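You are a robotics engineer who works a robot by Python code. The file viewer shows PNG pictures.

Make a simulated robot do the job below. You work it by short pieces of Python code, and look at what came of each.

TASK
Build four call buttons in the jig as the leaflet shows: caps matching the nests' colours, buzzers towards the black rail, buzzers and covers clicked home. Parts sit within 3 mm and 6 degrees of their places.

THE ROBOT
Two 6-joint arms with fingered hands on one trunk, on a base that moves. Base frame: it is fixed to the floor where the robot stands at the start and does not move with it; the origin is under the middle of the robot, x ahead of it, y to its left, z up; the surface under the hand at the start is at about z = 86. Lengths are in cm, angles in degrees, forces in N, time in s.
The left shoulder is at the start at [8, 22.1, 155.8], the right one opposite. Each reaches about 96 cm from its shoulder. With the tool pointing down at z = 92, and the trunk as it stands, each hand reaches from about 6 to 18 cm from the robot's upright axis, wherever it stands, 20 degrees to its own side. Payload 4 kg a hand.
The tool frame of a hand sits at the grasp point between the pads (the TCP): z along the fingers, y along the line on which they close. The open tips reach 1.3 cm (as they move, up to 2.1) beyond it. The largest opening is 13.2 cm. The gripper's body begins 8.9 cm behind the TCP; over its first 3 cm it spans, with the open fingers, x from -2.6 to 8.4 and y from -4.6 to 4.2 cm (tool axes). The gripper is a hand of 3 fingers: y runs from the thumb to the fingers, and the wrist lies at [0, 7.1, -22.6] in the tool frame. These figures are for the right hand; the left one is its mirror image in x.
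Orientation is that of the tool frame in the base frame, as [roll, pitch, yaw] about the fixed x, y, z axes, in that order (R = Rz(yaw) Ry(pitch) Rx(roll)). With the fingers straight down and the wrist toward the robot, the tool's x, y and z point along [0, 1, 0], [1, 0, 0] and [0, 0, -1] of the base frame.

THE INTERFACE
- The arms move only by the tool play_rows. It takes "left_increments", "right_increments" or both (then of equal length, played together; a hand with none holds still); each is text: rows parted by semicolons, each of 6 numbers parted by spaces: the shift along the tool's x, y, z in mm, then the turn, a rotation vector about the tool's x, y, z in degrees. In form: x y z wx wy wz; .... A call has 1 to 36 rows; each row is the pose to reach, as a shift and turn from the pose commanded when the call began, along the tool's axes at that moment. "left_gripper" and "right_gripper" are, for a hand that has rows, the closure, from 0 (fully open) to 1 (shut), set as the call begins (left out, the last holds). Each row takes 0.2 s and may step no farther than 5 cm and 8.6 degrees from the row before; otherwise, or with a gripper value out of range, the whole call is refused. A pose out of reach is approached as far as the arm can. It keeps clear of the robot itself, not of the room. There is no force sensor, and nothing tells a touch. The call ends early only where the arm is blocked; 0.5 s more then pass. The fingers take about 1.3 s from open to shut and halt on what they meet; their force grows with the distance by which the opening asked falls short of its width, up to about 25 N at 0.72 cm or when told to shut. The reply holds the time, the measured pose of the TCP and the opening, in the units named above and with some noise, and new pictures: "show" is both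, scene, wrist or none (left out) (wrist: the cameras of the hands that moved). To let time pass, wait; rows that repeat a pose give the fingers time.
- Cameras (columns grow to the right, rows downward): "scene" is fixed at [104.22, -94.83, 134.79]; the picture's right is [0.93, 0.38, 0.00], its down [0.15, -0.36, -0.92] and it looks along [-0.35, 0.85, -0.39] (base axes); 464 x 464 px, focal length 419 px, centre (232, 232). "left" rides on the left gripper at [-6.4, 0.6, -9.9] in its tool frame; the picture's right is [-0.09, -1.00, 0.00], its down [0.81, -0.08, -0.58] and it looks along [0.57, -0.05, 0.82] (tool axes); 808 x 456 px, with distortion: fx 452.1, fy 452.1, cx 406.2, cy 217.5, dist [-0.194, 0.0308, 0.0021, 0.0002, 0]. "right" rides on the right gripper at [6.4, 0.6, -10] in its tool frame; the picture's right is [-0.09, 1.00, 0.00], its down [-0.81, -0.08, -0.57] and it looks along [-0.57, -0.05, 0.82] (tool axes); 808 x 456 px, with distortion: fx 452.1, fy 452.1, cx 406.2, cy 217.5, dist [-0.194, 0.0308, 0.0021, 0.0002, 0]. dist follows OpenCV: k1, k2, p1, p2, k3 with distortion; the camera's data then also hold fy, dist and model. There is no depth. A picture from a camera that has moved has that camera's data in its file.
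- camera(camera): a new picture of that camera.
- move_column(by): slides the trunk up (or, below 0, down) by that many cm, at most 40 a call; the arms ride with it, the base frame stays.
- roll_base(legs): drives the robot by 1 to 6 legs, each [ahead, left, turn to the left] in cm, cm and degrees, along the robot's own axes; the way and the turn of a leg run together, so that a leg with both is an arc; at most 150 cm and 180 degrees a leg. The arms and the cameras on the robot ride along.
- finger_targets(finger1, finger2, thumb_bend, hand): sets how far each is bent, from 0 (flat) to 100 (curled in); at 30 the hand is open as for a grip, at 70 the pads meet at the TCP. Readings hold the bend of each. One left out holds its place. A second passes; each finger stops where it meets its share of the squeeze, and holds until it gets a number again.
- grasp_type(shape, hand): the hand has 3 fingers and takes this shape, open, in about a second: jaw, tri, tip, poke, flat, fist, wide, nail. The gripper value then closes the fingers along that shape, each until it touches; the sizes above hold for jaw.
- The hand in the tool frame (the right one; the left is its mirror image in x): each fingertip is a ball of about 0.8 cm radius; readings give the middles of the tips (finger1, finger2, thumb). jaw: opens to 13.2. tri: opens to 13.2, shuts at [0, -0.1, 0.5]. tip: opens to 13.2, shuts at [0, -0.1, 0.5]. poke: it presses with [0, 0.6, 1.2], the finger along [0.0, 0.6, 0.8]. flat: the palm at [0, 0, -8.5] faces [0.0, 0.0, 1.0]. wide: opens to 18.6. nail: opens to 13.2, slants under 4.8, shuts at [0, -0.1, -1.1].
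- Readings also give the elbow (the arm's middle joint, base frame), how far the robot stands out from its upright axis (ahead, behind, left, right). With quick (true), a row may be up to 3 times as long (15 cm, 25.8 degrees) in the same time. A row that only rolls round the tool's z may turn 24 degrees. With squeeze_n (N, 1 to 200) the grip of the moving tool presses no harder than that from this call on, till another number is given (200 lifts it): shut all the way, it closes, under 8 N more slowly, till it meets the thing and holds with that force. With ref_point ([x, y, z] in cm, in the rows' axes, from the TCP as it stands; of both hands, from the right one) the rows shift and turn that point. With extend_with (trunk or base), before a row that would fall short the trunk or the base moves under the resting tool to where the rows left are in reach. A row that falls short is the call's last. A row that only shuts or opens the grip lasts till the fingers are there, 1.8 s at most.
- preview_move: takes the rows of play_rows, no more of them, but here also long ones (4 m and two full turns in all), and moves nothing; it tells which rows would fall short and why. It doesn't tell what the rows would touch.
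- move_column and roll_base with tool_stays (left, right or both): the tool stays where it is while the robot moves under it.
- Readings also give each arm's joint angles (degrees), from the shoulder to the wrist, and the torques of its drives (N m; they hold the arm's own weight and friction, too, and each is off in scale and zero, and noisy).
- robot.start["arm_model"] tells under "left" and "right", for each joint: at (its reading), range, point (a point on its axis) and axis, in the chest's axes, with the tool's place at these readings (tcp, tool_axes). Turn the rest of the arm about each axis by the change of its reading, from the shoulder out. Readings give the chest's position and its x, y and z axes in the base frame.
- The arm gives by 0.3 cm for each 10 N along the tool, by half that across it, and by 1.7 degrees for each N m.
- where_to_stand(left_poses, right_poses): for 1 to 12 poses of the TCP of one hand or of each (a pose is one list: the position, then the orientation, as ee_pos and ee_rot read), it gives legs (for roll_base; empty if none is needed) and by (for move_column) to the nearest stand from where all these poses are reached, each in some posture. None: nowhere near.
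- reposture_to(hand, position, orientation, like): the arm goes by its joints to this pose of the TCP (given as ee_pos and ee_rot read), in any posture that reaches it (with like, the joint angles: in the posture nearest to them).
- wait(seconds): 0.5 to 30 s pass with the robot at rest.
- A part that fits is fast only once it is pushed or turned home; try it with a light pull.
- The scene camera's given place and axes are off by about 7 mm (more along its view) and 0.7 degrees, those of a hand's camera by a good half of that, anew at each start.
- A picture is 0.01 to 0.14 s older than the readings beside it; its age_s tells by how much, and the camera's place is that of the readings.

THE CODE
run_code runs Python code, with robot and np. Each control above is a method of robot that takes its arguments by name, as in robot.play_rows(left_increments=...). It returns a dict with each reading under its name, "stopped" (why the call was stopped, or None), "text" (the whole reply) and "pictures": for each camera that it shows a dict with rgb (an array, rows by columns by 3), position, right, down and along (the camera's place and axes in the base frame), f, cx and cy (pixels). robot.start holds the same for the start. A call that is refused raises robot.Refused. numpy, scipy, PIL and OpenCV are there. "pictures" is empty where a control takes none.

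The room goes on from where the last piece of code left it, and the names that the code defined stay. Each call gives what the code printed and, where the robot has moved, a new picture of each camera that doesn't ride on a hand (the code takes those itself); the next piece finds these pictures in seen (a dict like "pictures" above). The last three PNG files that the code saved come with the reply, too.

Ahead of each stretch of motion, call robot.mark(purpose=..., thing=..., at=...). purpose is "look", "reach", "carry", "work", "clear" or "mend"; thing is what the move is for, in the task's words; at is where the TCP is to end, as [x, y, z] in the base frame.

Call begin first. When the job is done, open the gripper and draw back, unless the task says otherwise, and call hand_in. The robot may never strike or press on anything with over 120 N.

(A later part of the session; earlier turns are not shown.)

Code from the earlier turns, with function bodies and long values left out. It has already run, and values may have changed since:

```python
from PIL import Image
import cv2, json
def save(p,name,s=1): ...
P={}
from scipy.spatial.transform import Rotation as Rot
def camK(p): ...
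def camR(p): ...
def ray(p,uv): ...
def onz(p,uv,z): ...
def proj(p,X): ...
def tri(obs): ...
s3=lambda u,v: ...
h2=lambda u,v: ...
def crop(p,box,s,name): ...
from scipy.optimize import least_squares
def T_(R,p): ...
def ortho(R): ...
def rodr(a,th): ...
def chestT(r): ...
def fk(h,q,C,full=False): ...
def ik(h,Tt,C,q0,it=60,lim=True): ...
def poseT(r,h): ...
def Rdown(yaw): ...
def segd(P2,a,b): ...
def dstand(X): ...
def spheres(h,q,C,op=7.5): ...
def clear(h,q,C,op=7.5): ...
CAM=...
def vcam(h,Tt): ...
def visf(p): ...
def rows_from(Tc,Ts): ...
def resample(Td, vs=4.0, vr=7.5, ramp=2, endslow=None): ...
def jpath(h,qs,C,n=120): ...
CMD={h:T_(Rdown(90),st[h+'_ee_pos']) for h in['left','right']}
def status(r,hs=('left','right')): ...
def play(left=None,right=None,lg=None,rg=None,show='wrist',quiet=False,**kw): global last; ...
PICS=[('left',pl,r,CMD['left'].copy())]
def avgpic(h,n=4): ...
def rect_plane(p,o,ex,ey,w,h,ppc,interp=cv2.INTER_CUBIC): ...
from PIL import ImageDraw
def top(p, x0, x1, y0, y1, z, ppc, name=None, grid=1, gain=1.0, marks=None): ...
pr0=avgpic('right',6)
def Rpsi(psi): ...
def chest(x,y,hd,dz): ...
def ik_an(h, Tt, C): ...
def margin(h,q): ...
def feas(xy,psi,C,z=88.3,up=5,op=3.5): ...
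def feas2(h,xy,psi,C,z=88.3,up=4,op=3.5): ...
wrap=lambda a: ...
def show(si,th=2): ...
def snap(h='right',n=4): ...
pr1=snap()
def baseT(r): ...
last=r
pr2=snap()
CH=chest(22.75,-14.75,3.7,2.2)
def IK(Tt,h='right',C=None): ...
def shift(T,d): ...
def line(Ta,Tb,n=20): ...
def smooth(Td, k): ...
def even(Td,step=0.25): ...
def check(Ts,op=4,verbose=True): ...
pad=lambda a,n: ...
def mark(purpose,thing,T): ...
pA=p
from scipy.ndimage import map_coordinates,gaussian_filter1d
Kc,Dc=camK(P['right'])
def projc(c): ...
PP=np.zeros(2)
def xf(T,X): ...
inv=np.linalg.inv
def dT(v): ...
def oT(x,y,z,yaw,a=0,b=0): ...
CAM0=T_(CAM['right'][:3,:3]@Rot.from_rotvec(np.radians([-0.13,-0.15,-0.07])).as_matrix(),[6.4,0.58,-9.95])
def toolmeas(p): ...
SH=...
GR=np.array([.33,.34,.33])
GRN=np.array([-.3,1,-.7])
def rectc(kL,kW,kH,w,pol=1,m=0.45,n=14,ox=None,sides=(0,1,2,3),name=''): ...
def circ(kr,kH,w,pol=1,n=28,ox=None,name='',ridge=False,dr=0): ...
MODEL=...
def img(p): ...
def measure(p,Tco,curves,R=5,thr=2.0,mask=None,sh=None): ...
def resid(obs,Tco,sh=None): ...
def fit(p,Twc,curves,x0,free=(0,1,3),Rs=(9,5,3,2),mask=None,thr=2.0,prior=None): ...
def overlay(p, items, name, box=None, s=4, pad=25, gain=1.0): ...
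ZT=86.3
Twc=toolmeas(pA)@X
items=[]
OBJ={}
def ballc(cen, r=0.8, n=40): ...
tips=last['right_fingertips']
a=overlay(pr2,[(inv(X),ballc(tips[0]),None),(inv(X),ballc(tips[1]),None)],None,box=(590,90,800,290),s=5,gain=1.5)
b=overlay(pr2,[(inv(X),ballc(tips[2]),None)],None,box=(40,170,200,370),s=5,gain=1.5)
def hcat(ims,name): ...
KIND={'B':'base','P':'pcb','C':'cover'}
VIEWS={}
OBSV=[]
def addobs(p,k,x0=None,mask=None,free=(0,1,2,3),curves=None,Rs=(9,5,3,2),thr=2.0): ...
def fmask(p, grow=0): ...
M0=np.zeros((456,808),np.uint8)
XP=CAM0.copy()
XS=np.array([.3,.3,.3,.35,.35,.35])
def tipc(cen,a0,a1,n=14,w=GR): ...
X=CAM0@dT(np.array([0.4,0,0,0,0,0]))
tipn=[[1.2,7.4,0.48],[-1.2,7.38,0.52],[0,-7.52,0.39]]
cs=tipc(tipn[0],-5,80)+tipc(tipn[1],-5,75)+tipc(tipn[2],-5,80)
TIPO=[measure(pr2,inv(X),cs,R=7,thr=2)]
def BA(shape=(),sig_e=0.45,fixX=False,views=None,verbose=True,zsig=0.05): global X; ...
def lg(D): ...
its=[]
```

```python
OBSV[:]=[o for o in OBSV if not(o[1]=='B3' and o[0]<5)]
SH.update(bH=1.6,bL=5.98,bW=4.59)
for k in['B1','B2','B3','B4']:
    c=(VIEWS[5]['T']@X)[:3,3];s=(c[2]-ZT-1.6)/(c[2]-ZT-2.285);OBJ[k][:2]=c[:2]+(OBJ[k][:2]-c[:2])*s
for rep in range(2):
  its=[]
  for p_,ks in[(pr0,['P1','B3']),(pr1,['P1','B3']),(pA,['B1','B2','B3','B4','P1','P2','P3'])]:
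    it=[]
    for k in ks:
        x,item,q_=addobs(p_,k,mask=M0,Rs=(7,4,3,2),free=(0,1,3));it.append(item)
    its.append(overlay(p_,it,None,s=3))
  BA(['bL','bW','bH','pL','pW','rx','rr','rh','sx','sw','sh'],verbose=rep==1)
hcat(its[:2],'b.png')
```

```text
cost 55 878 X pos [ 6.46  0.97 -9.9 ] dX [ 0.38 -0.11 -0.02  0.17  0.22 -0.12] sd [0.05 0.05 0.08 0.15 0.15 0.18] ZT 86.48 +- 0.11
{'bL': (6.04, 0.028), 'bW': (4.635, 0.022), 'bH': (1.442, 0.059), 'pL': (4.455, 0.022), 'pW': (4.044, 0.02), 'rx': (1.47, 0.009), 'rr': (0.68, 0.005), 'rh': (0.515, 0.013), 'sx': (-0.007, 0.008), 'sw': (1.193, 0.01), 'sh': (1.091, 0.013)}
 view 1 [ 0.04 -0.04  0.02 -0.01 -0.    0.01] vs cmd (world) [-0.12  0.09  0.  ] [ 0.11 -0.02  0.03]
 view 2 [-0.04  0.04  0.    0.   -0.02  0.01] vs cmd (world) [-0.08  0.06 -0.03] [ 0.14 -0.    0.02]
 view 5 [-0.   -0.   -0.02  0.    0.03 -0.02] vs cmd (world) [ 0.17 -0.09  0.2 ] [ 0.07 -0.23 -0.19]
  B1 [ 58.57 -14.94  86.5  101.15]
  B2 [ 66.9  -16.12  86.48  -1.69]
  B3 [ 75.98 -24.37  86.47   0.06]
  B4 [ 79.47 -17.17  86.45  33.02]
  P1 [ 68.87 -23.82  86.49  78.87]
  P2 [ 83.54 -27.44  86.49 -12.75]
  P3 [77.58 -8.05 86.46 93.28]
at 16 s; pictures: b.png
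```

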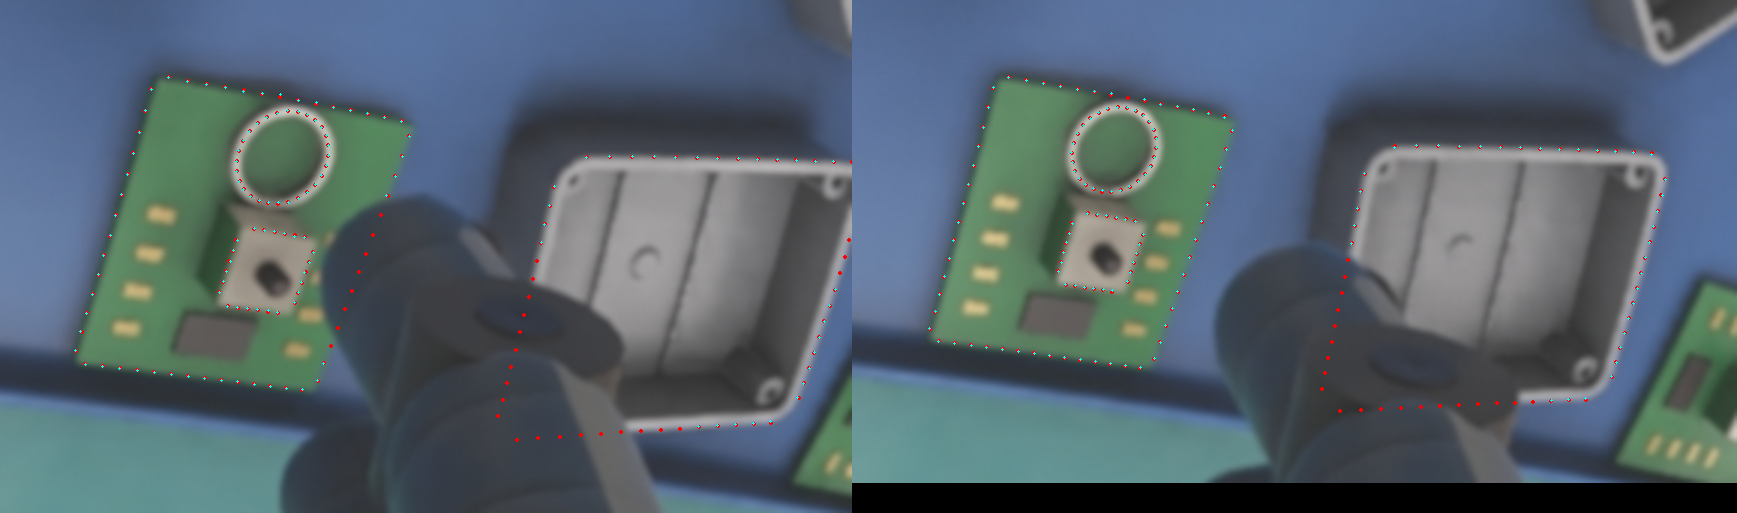

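```python
SH['bB']=-0.15
BLU=np.array([-.8,0,.8])
facing=lambda Xp,N,o:((o-Xp)*N).sum(1)/np.linalg.norm(o-Xp,axis=1)>0.25
bot=rectc('bL','bW','bB',BLU,pol=-1,m=0.6,n=10,name='bot')
for c in bot:c['vis']=facing
it=[]
for p_,k in[(pA,'B1'),(pA,'B2'),(pA,'B3'),(pr0,'B3'),(pr1,'B3')]:
    Tco=inv(VIEWS[p_['id']]['T']@X)@oT(*OBJ[k]);obs=measure(p_,Tco,bot,R=4,thr=1.5,mask=M0)
    for o in obs:
        s=least_squares(lambda v:resid([o],Tco,{**SH,'bB':v[0]}),[0.],loss='cauchy',f_scale=.5);print(p_['id'],k,o['c']['name'],len(o['idx']),OBJ[k][2]+s.x)
    if p_ is pA:it.append((Tco,bot,obs))
overlay(pA,it,'a.png',s=5)
def pcam(p):
    T=VIEWS[p['id']]['T']@X if p['id'] in VIEWS else toolmeas(p)@X
    q=dict(p);q.update(position=T[:3,3],right=T[:3,0],down=T[:3,1],along=T[:3,2]);return q
print('stand corner',tri([(pcam(pr0),h2(326,193)),(pcam(pA),h2(595,794))]))
print('jig corner',tri([(pcam(pr0),h2(596,456)),(pcam(pA),h2(777,809))]),tri([(pcam(pr0),h2(601,426)),(pcam(pA),h2(775,786))]))
print('green corner',tri([(pcam(pr0),h2(517,530)),(pcam(pA),h2(783,851))]))
print('tray rim',tri([(pcam(pr0),h2(470,296)),(pcam(pA),h2(660,792))]))
top(pcam(pr0),30,56,-50,-22,87.7,45,'b.png',1,1.0)
```

```text
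5 B1 bot3 10 [86.55]
5 B2 bot0 10 [86.55]
5 B3 bot0 10 [86.57]
5 B3 bot1 2 [85.79]
1 B3 bot1 3 [85.81]
1 B3 bot2 3 [86.49]
2 B3 bot1 1 [86.53]
2 B3 bot2 4 [86.52]
stand corner (array([ 49.55, -20.91,  85.8 ]), [array([0.1, 0.5]), array([-0.2, -0.1])])
jig corner (array([ 54.72, -27.77,  87.16]), [array([0.1, 1.8]), array([-0.7, -0.7])]) (array([ 54.62, -27.69,  85.95]), [array([0.1, 1.3]), array([-0.5, -0.5])])
green corner (array([ 52.44, -29.29,  87.75]), [array([0., 0.]), array([-0., -0.])])
tray rim (array([ 52.78, -23.2 ,  86.84]), [array([-0.5, -3.7]), array([1.5, 1.1])])
at 16 s; pictures: a.png, b.png
```

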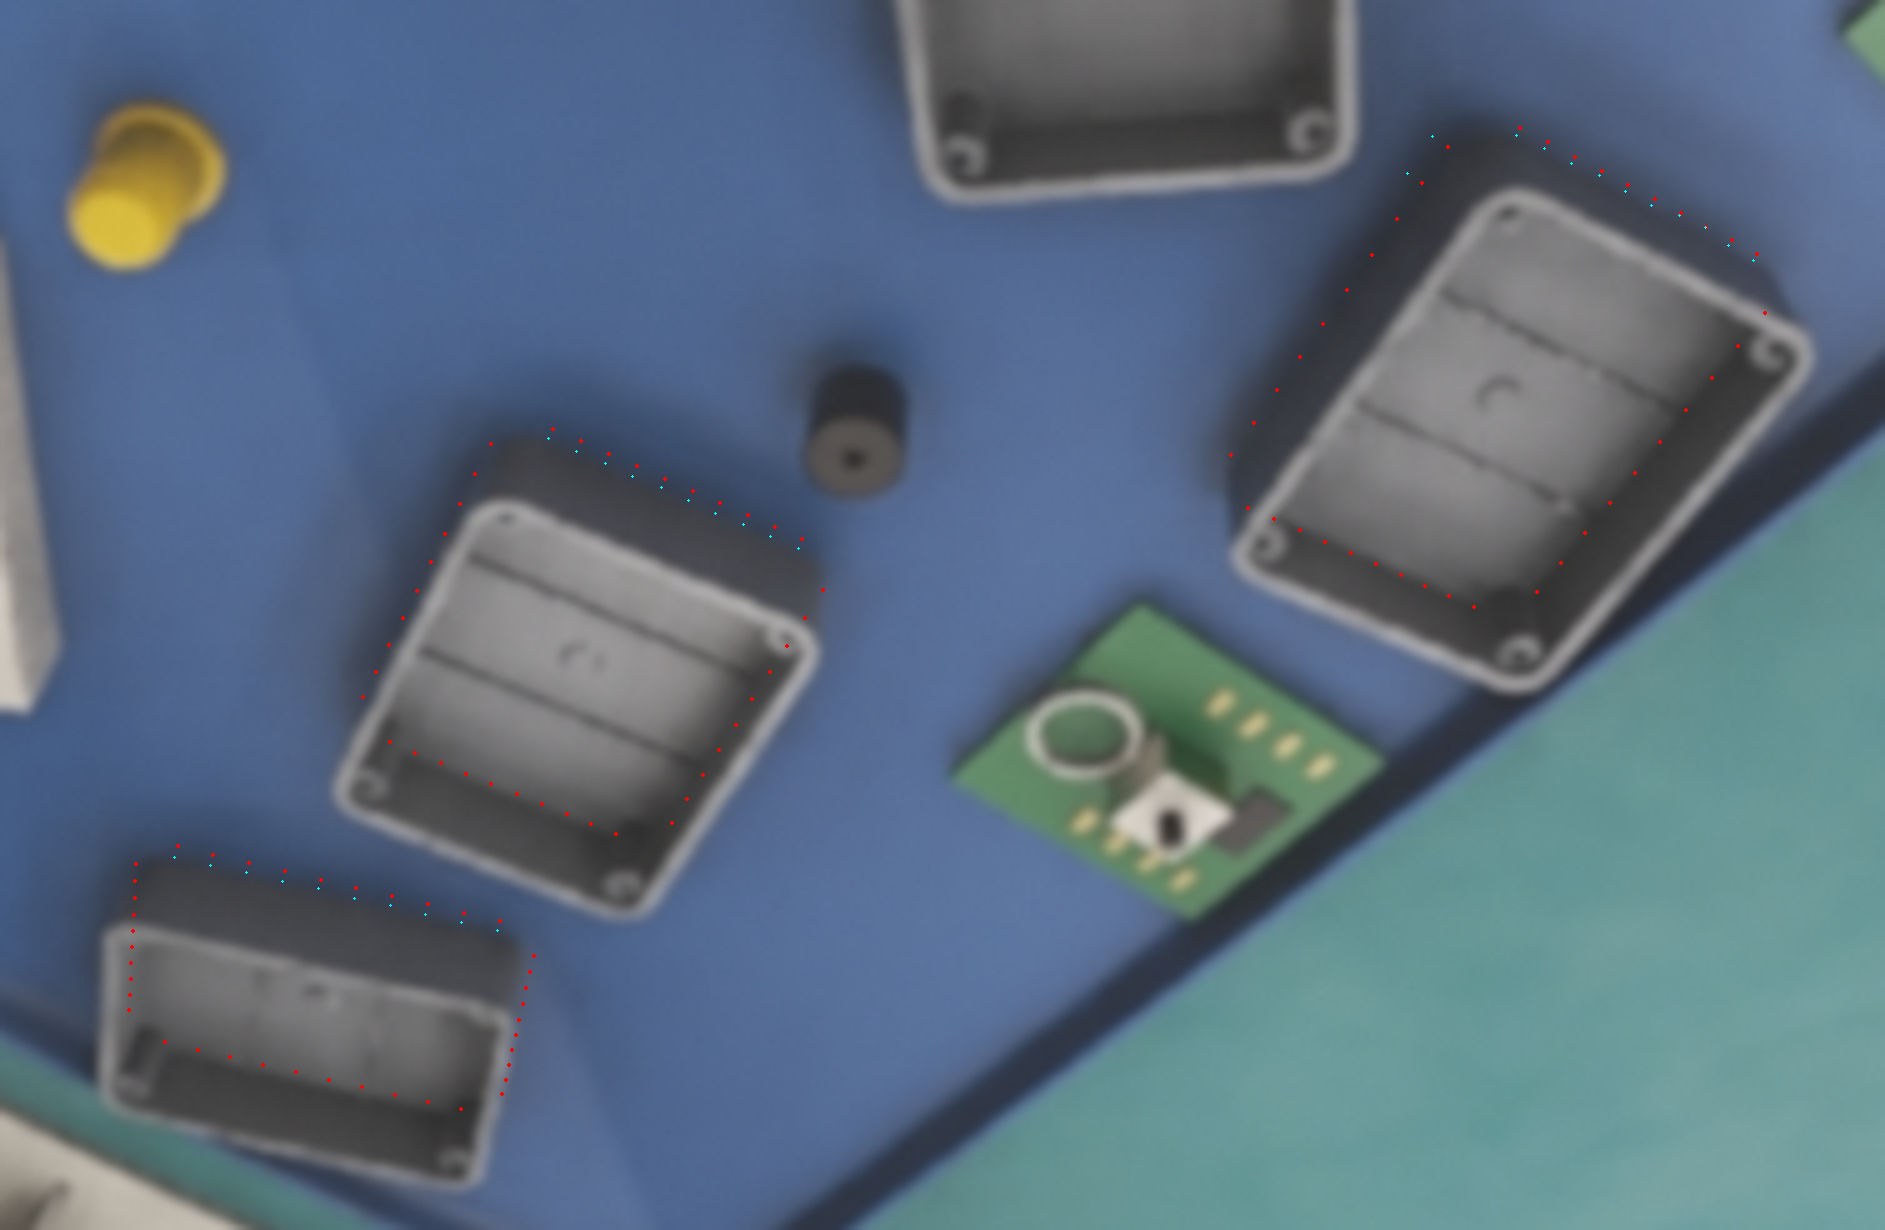

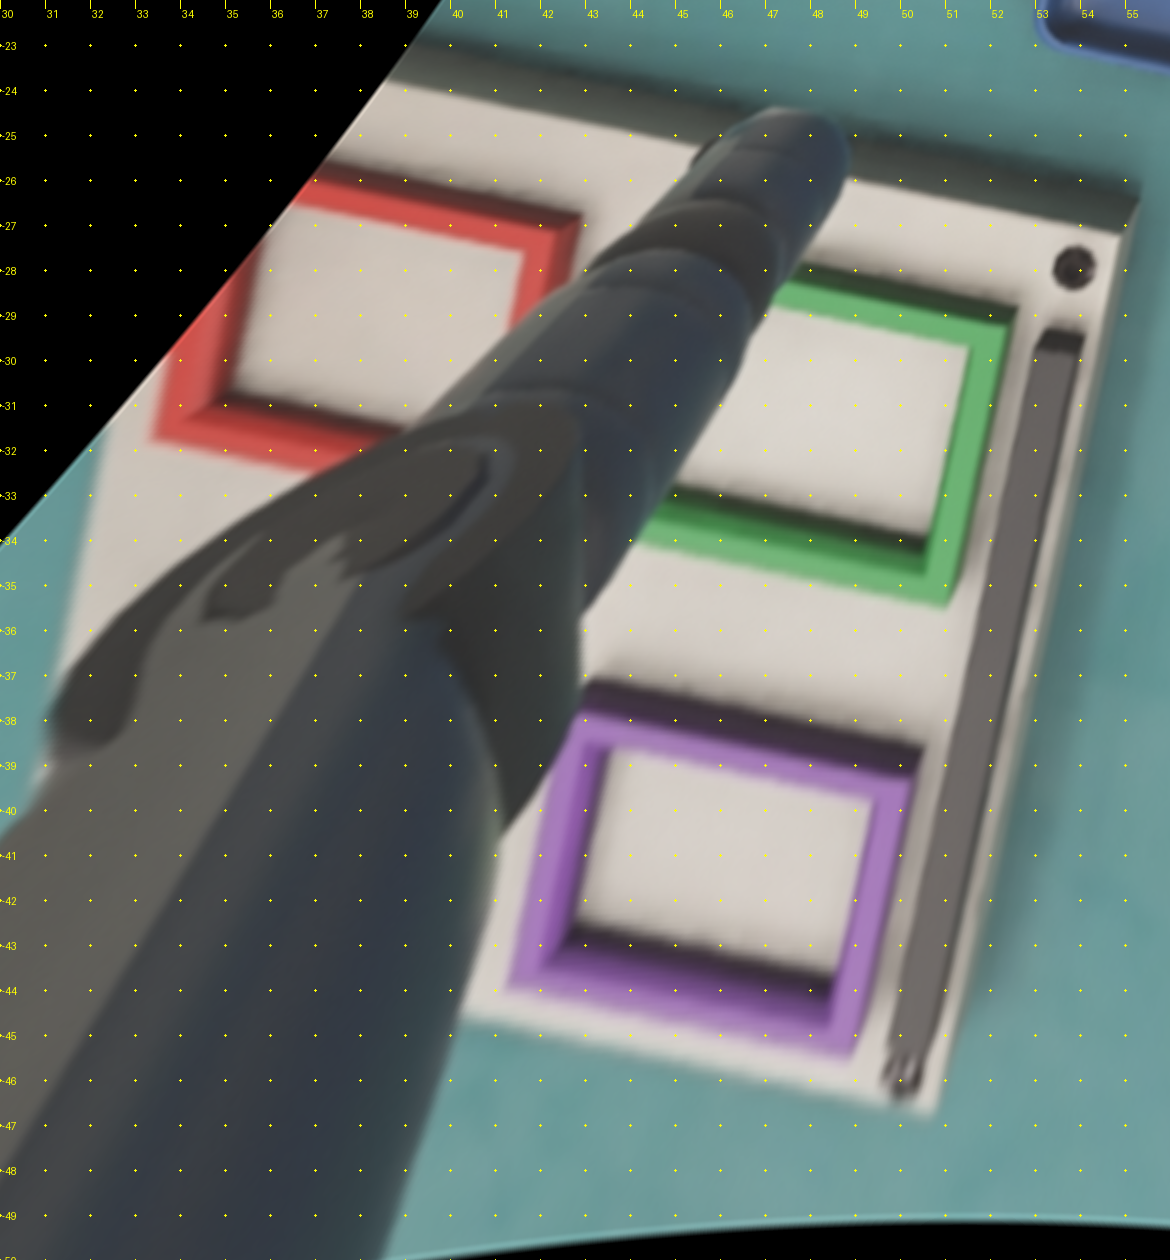

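```python
def actual(p): return VIEWS[p['id']]['T'] if p['id'] in VIEWS else toolmeas(p)
def tocmd(Tdes,p):
    # command that gives the wanted pose, with the offset seen at picture p
    A=actual(p);C=p['cmd']
    return T_(Tdes[:3,:3]@A[:3,:3].T@C[:3,:3],Tdes[:3,3]-(A[:3,3]-C[:3,3]))
Th=tocmd(T_(Rpsi(OBJ['B4'][3]-90),[*OBJ['B4'][:2],92.3]),pA)
rows=resample(line(CMD['right'],Th),vs=2.5);check(rows,5)
mark('reach','base shell',Th)
r=play(right=rows,rg=0.5,show=None,squeeze_n=10)
print(r['right_fingertips'],r['right_bend'])
p=snap();save(p,'right.png',2)
```

```text
rows 5 joint margin 16.0 stand clear 10.6 max dq [1. 0. 0. 4. 0. 3. 3.] tilt 0 
 low z [96.9 95.4 93.1 91.6 90.8] 
 q end [-11.  26.   0.  50.  38. -91.  67.]
t 17.8 stopped None base [23.05, -15.0, 3.7] chest [23.15, -14.66, 158.03]
right [79.46, -17.3, 92.24] [180.0, -0.1, 32.7] w 6.64 q [-10.7, 25.5, 0.0, 52.2, 37.6, -91.8, 67.9] err [ 0.16 -0.23  0.14] [ 0.07 -0.13  0.13]
[[1.22, 4.17, 0.52], [-1.31, 4.18, 0.49], [-0.02, -4.22, 0.35]] [50.0, 50.0, 50.0]
at 18 s; pictures: scene, right.png
```

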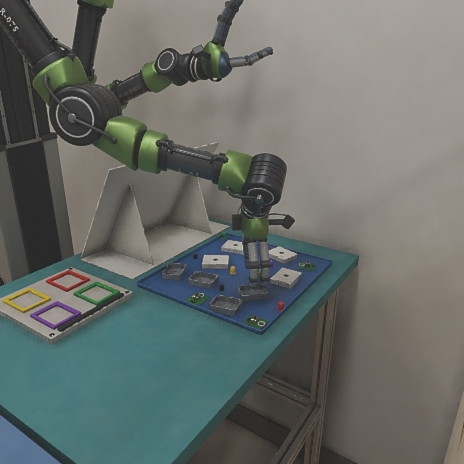

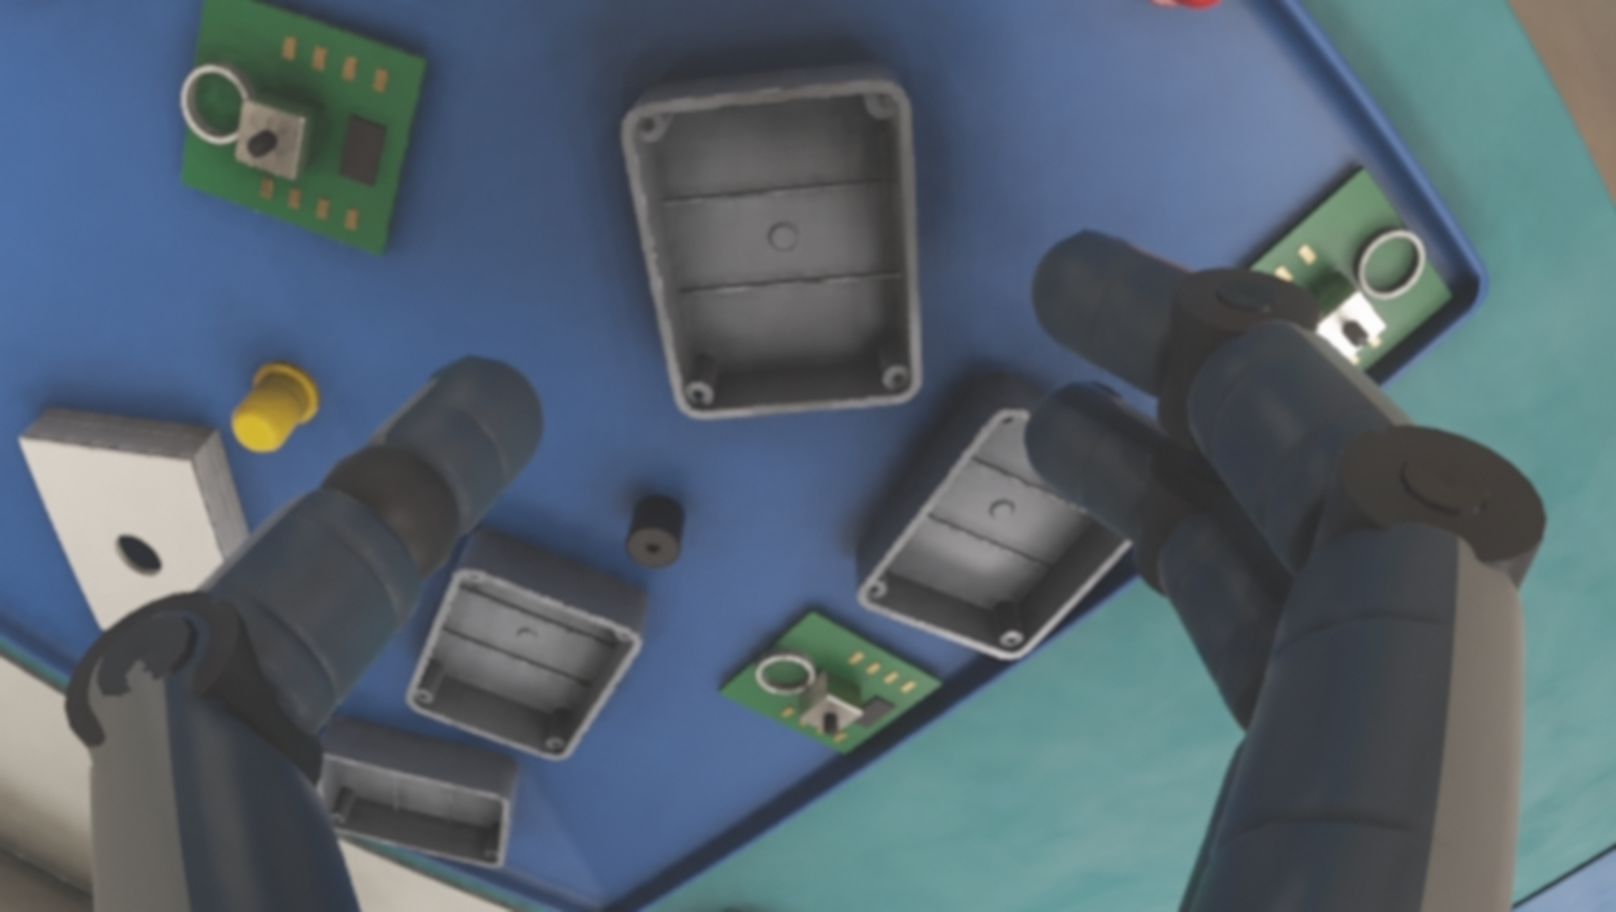

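```python
pB=p;m=fmask(p);it=[]
for k in['B2','B3','B4','P1','P2','P3']:
    x,item,q_=addobs(p,k,mask=m,Rs=(7,4,3,2),free=(0,1,3));it.append(item);print(k,x[:4]-OBJ[k][:4],q_)
tp=[[1.22,4.17,0.5],[-1.25,4.17,0.5],[-0.0,-4.22,0.37]]
cs=tipc(tp[0],-30,55,w=BLU)+tipc(tp[1],-30,50,w=BLU)+tipc(tp[2],-30,55,w=BLU);ob=measure(p,inv(X),cs,R=5,thr=1.5);print(resid(ob,inv(X)))
it.append((inv(X),cs,ob))
BA(['bL','bW','bH','pL','pW','rx','rr','rh','sx','sw','sh'])
q=dict(p);q['f32']=img(p)*(1-0.3*m[...,None]);overlay(q,it,'a.png',box=(0,0,808,456),s=2,gain=1.3)
```

```text
B2 [ 0.02  0.02  0.   -0.12] (56, 0.13, 1.0)
B3 [ 0.03 -0.02  0.   -0.37] (37, 0.08, 1.0)
B4 [ 0.04  0.01  0.   -0.01] (56, 0.19, 1.0)
P1 [ 0.  -0.   0.   0.1] (104, 0.13, 0.93)
P2 [ 0.04 -0.06  0.    0.13] (58, 0.13, 0.98)
P3 [ 0.03  0.08  0.   -0.01] (98, 0.27, 0.91)
[-2.21 -1.82 -1.38 -1.45 -1.58 -1.32 -0.97 -0.48 -0.23  0.16  0.72  0.99  1.58  2.18  0.2  -0.11 -0.04 -0.37  0.02 -0.48 -1.33 -1.3  -1.66 -1.15 -1.15 -1.02 -0.97 -0.88
 -0.62 -0.34 -0.28 -0.58 -0.76 -0.86 -0.92 -1.06 -1.32 -1.34 -1.49]
cost 108 1293 X pos [ 6.48  0.96 -9.88] dX [ 0.37 -0.13 -0.01  0.03  0.25 -0.1 ] sd [0.05 0.05 0.08 0.11 0.13 0.16] ZT 86.54 +- 0.09
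{'bL': (6.047, 0.025), 'bW': (4.635, 0.019), 'bH': (1.383, 0.048), 'pL': (4.45, 0.018), 'pW': (4.037, 0.017), 'rx': (1.471, 0.008), 'rr': (0.68, 0.004), 'rh': (0.507, 0.008), 'sx': (-0.009, 0.006), 'sw': (1.197, 0.008), 'sh': (1.08, 0.01)}
 view 1 [ 0.03 -0.03  0.02 -0.   -0.01  0.02] vs cmd (world) [-0.11  0.09  0.  ] [ 0.12 -0.02  0.04]
 view 2 [-0.04  0.05  0.    0.   -0.02  0.02] vs cmd (world) [-0.08  0.06 -0.03] [0.14 0.   0.03]
 view 5 [ 0.03 -0.   -0.05 -0.01  0.08  0.  ] vs cmd (world) [ 0.19 -0.08  0.23] [ 0.05 -0.19 -0.16]
 view 6 [-0.03 -0.01  0.03  0.   -0.06 -0.04] vs cmd (world) [ 0.11 -0.26  0.14] [ 0.06 -0.15  0.1 ]
  B1 [ 58.53 -14.95  86.57 101.1 ]
  B2 [ 66.86 -16.13  86.53  -1.76]
  B3 [ 75.97 -24.39  86.55  -0.03]
  B4 [ 79.46 -17.18  86.5   33.01]
  P1 [ 68.86 -23.84  86.53  78.9 ]
  P2 [ 83.54 -27.45  86.55 -12.72]
  P3 [77.61 -8.06 86.54 93.26]
at 18 s; pictures: a.png
```

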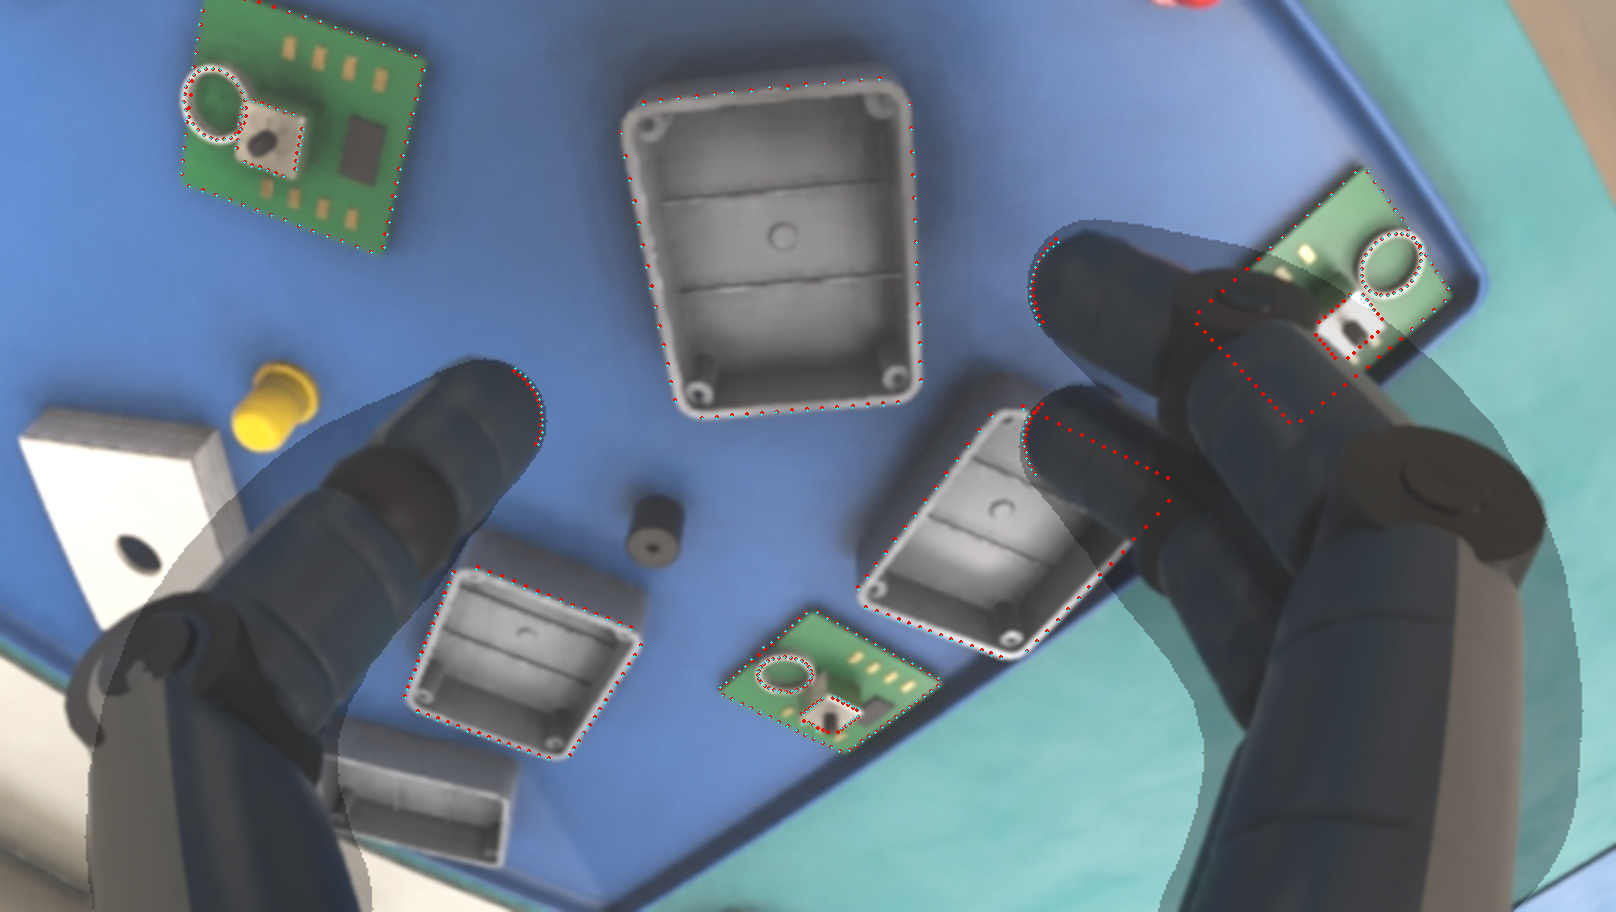

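```python
def descend(Tc,vs=1.6,g=None,**kw):
    rows=resample(line(CMD['right'],Tc),vs=vs,ramp=1);return play(right=rows,rg=g,show=None,**kw)
def grip(g,**kw):
    r=play(right=[CMD['right']],rg=g,show=None,**kw);print(r['right_fingertips'],r['right_bend']);return r
Tg=tocmd(T_(Rpsi(OBJ['B4'][3]-90),[*OBJ['B4'][:2],88.1]),pB)
mark('reach','base shell',Tg)
descend(Tg);r=grip(1,squeeze_n=10)
p=snap();save(p,'right.png',2)
def inhand(p,curves,x0,free=(0,1,2,3,4,5),mask=None,Rs=(9,5,3,2),thr=2.0,prior=None):
    # pose of a held part in the 'upright tool' frame H (x = tool x, z up)
    Thc=FL@X;x,obs,q_=fit(p,Thc,curves,x0,free=free,mask=mask,Rs=Rs,thr=thr,prior=prior);return x,(inv(Thc)@oT(*x),curves,obs),q_
FL=T_(np.diag([1,-1,-1.]),[0,0,0])
m=fmask(p)
x,item,q_=inhand(p,MODEL['base'],(0,0,-1.55,0),mask=m);print(x,q_);overlay(p,[item],'a.png',s=None,gain=1.3)
```

```text
t 19.0 stopped None base [23.05, -15.0, 3.7] chest [23.18, -14.65, 158.03]
right [79.4, -16.94, 88.0] [180.0, -0.1, 32.7] w 6.61 q [-11.1, 30.8, 0.0, 35.6, 38.1, -82.7, 61.3] err [ 0.05 -0.03  0.04] [ 0.06 -0.05  0.42]
t 20.7 stopped None base [23.05, -15.0, 3.7] chest [23.16, -14.66, 158.03]
right [79.37, -16.95, 87.99] [180.0, -0.1, 32.7] w 4.22 q [-11.1, 30.7, 0.0, 35.7, 38.1, -82.7, 61.3] err [ 0.02 -0.04  0.03] [ 0.06 -0.05  0.42]
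[[1.22, 3.03, 0.53], [-1.18, 2.99, 0.51], [0.02, -2.92, 0.37]] [57.0, 57.0, 58.0]
[-0.1   0.04 -1.44  0.24  0.36  0.3 ] (45, 0.1, 0.98)
at 21 s; pictures: scene, right.png, a.png
```

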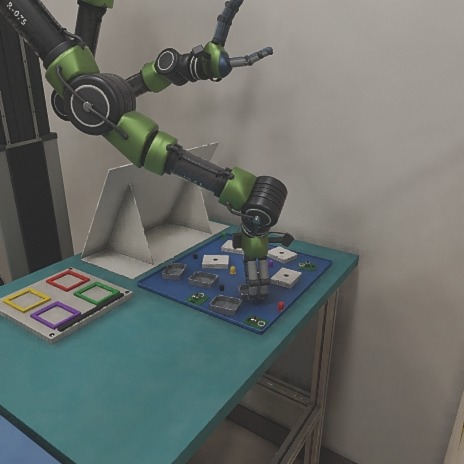

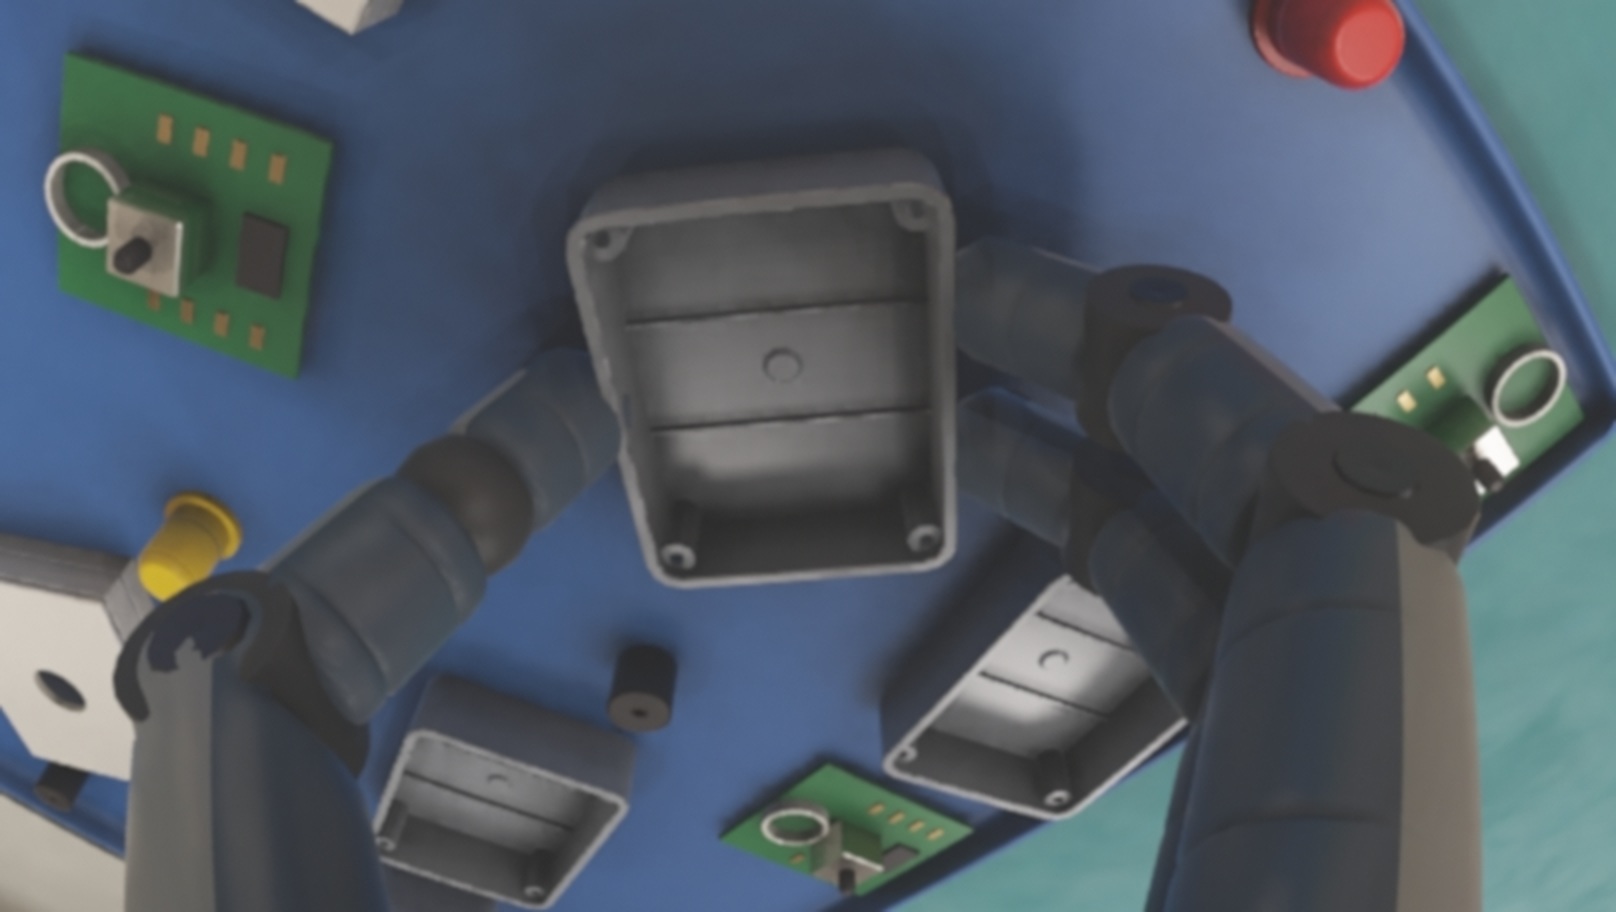

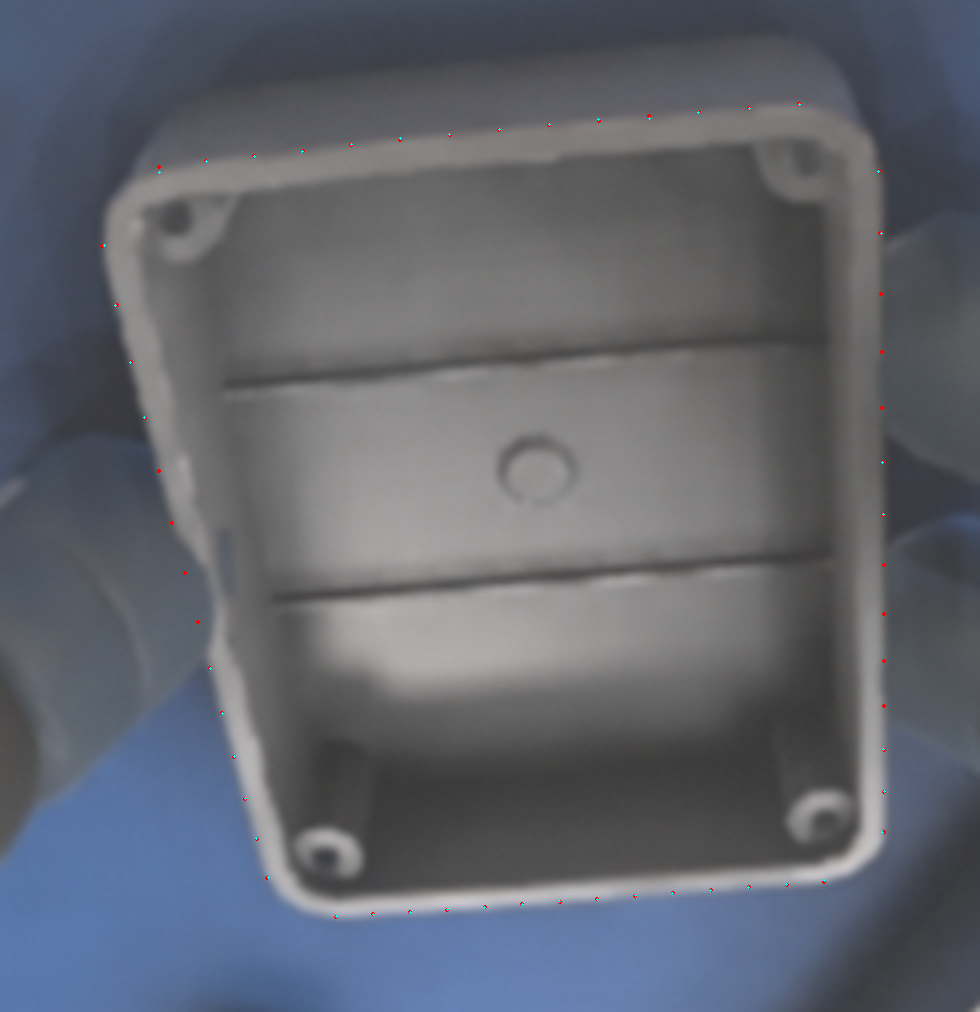

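```python
pG=p;m=fmask(p)
for k in['B2','B3','P1','P2','P3']:
    x,item,q_=addobs(p,k,mask=m,Rs=(7,4,3,2),free=(0,1,3))
NY=-12.0
NEST={'green':np.array([47.89,-31.57]),'purple':np.array([45.8,-41.6]),'red':np.array([37.9,-29.45]),'yellow':np.array([35.8,-39.45])}
def psi_of(T): return np.degrees(np.arctan2(T[1,1],T[0,1]))
def atz(T,z): return T_(T[:3,:3],[T[0,3],T[1,3],z])
def transit(Ta,Tb,za,zb,mode='joint',arch=0,via=None,k=8):
    A=atz(Ta,max(za,Ta[2,3]));B=atz(Tb,max(zb,Tb[2,3]))
    if mode=='joint':
        qs=[IK(A)]+([v if np.ndim(v)==1 else IK(v) for v in via] if via else [])+[IK(B)]
        Q,Td=jpath('right',qs,CH,n=80);Td[0]=A;Td[-1]=B
    else:
        Ws=[A]+list(via or [])+[B];Td=[]
        for a,b in zip(Ws[:-1],Ws[1:]):Td+=line(a,b,60)
    t=np.linspace(0,1,len(Td));Td=[shift(T,[0,0,arch*np.sin(np.pi*s)]) for T,s in zip(Td,t)]
    Td=line(Ta,A,10)+Td+line(B,Tb,10)
    return smooth(even(Td),k)
def speedprof(Td,vs=4.2,slow=1.6,zone=3.0):
    Pp=np.array([T[:3,3] for T in Td]);d=np.minimum(np.linalg.norm(Pp-Pp[0],axis=1),np.linalg.norm(Pp-Pp[-1],axis=1))
    return slow+(vs-slow)*np.clip(d/zone/2,0,1)
def plan(Ta,Tb,za,zb,op=3.5,**kw):
    Td=transit(Ta,Tb,za,zb,**kw);rows=resample(Td,vs=speedprof(Td),ramp=1);ok=check(rows,op);return rows,ok
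Tb=T_(Rpsi(NY-90),[*NEST['green'],90.3])
rows,ok=plan(CMD['right'],Tb,92.5,92.5,arch=1.5)
print(np.array([T[:3,3] for T in rows]).round(1).tolist());print(robot.preview_move(right_increments=rows_from(CMD['right'],rows))['text'])
```

```text
rows 13 joint margin 11.7 stand clear 5.6 max dq [ 3.  7.  0. 11.  0.  6.  4.] tilt 1 
 low z [87.6 90.1 89.9 88.8 88.  87.5 87.4 87.6 88.3 89.3 90.4 89.9 89. ] 
 q end [ 13. -34.   0. 110.  41. -77.  83.]
[[79.4, -16.9, 88.9], [79.2, -17.0, 91.4], [77.2, -19.3, 91.2], [74.5, -21.8, 90.1], [71.2, -24.2, 89.2], [67.7, -26.3, 88.8], [64.0, -28.1, 88.6], [60.1, -29.5, 88.9], [56.1, -30.6, 89.5], [52.3, -31.2, 90.6], [49.7, -31.5, 91.6], [47.9, -31.6, 91.2], [47.9, -31.6, 90.3]]
every row is in reach
right fingertips at the last pose, as now bent (base frame): [[48.4, -34.8, 89.9], [46.0, -34.2, 89.9], [48.5, -28.7, 90.0]]
at 21 s; pictures: scene
```

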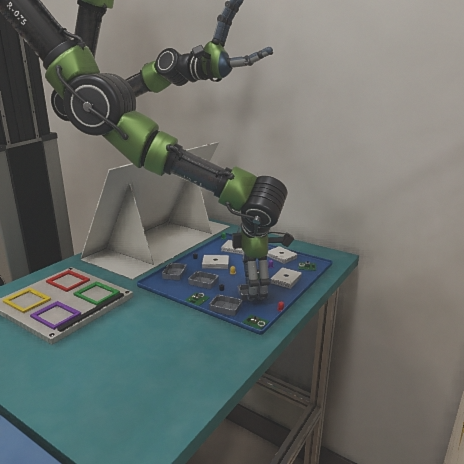

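```python
def transit(Ta,Tb,za,zb,mode='cart',arch=0,via=None,k=8):
    A=atz(Ta,max(za,Ta[2,3]));B=atz(Tb,max(zb,Tb[2,3]))
    if mode=='joint':
        qs=[IK(A)]+([v if np.ndim(v)==1 else IK(v) for v in via] if via else [])+[IK(B)]
        Q,Td=jpath('right',qs,CH,n=80);Td[0]=A;Td[-1]=B
        Td=[atz(T,max(T[2,3],A[2,3]+(B[2,3]-A[2,3])*s)) for T,s in zip(Td,np.linspace(0,1,80))]
    else:
        Ws=[A]+list(via or [])+[B];Td=[]
        for a,b in zip(Ws[:-1],Ws[1:]):Td+=line(a,b,60)
        if via:Td=smooth(even(Td),25)
    t=np.linspace(0,1,len(Td));Td=[shift(T,[0,0,arch*np.sin(np.pi*s)]) for T,s in zip(Td,t)]
    Td=line(Ta,A,10)+Td+line(B,Tb,10)
    return smooth(even(Td),k)
rows,ok=plan(CMD['right'],Tb,92.3,92.0,arch=1.5)
print(np.array([T[:3,3] for T in rows]).round(1).tolist())
def go(rows,purpose,thing,g=None,**kw):
    pv=robot.preview_move(right_increments=rows_from(CMD['right'],rows))['text']
    assert 'every row is in reach' in pv,pv
    mark(purpose,thing,rows[-1]);return play(right=rows,rg=g,show=None,**kw)
assert ok
r=go(rows,'carry','base shell to the green nest')
p=snap();save(p,'right.png',2)
```

```text
rows 13 joint margin 11.6 stand clear 5.5 max dq [ 4.  8.  0. 15.  1.  5.  6.] tilt 0 
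 low z [87.5 89.8 91.4 91.8 92.1 92.3 92.3 92.1 91.8 91.3 90.9 89.8 89. ] 
 q end [ 13. -34.   0. 110.  41. -77.  83.]
[[79.4, -16.9, 88.8], [79.2, -17.0, 91.1], [76.8, -18.1, 92.6], [73.3, -19.7, 93.1], [69.8, -21.4, 93.4], [66.2, -23.0, 93.6], [62.7, -24.7, 93.6], [59.1, -26.3, 93.4], [55.6, -28.0, 93.1], [52.1, -29.6, 92.6], [49.4, -30.9, 92.2], [47.9, -31.6, 91.1], [47.9, -31.6, 90.3]]
t 24.5 stopped None base [23.05, -15.0, 3.7] chest [23.0, -14.61, 158.11]
right [47.96, -31.46, 90.41] [-179.9, 0.1, -11.9] w 4.22 q [12.4, -34.3, 0.0, 110.1, 41.3, -77.2, 83.2] err [0.07 0.11 0.11] [ 0.1 -0.1 -0.1]
at 24 s; pictures: scene, right.png
```

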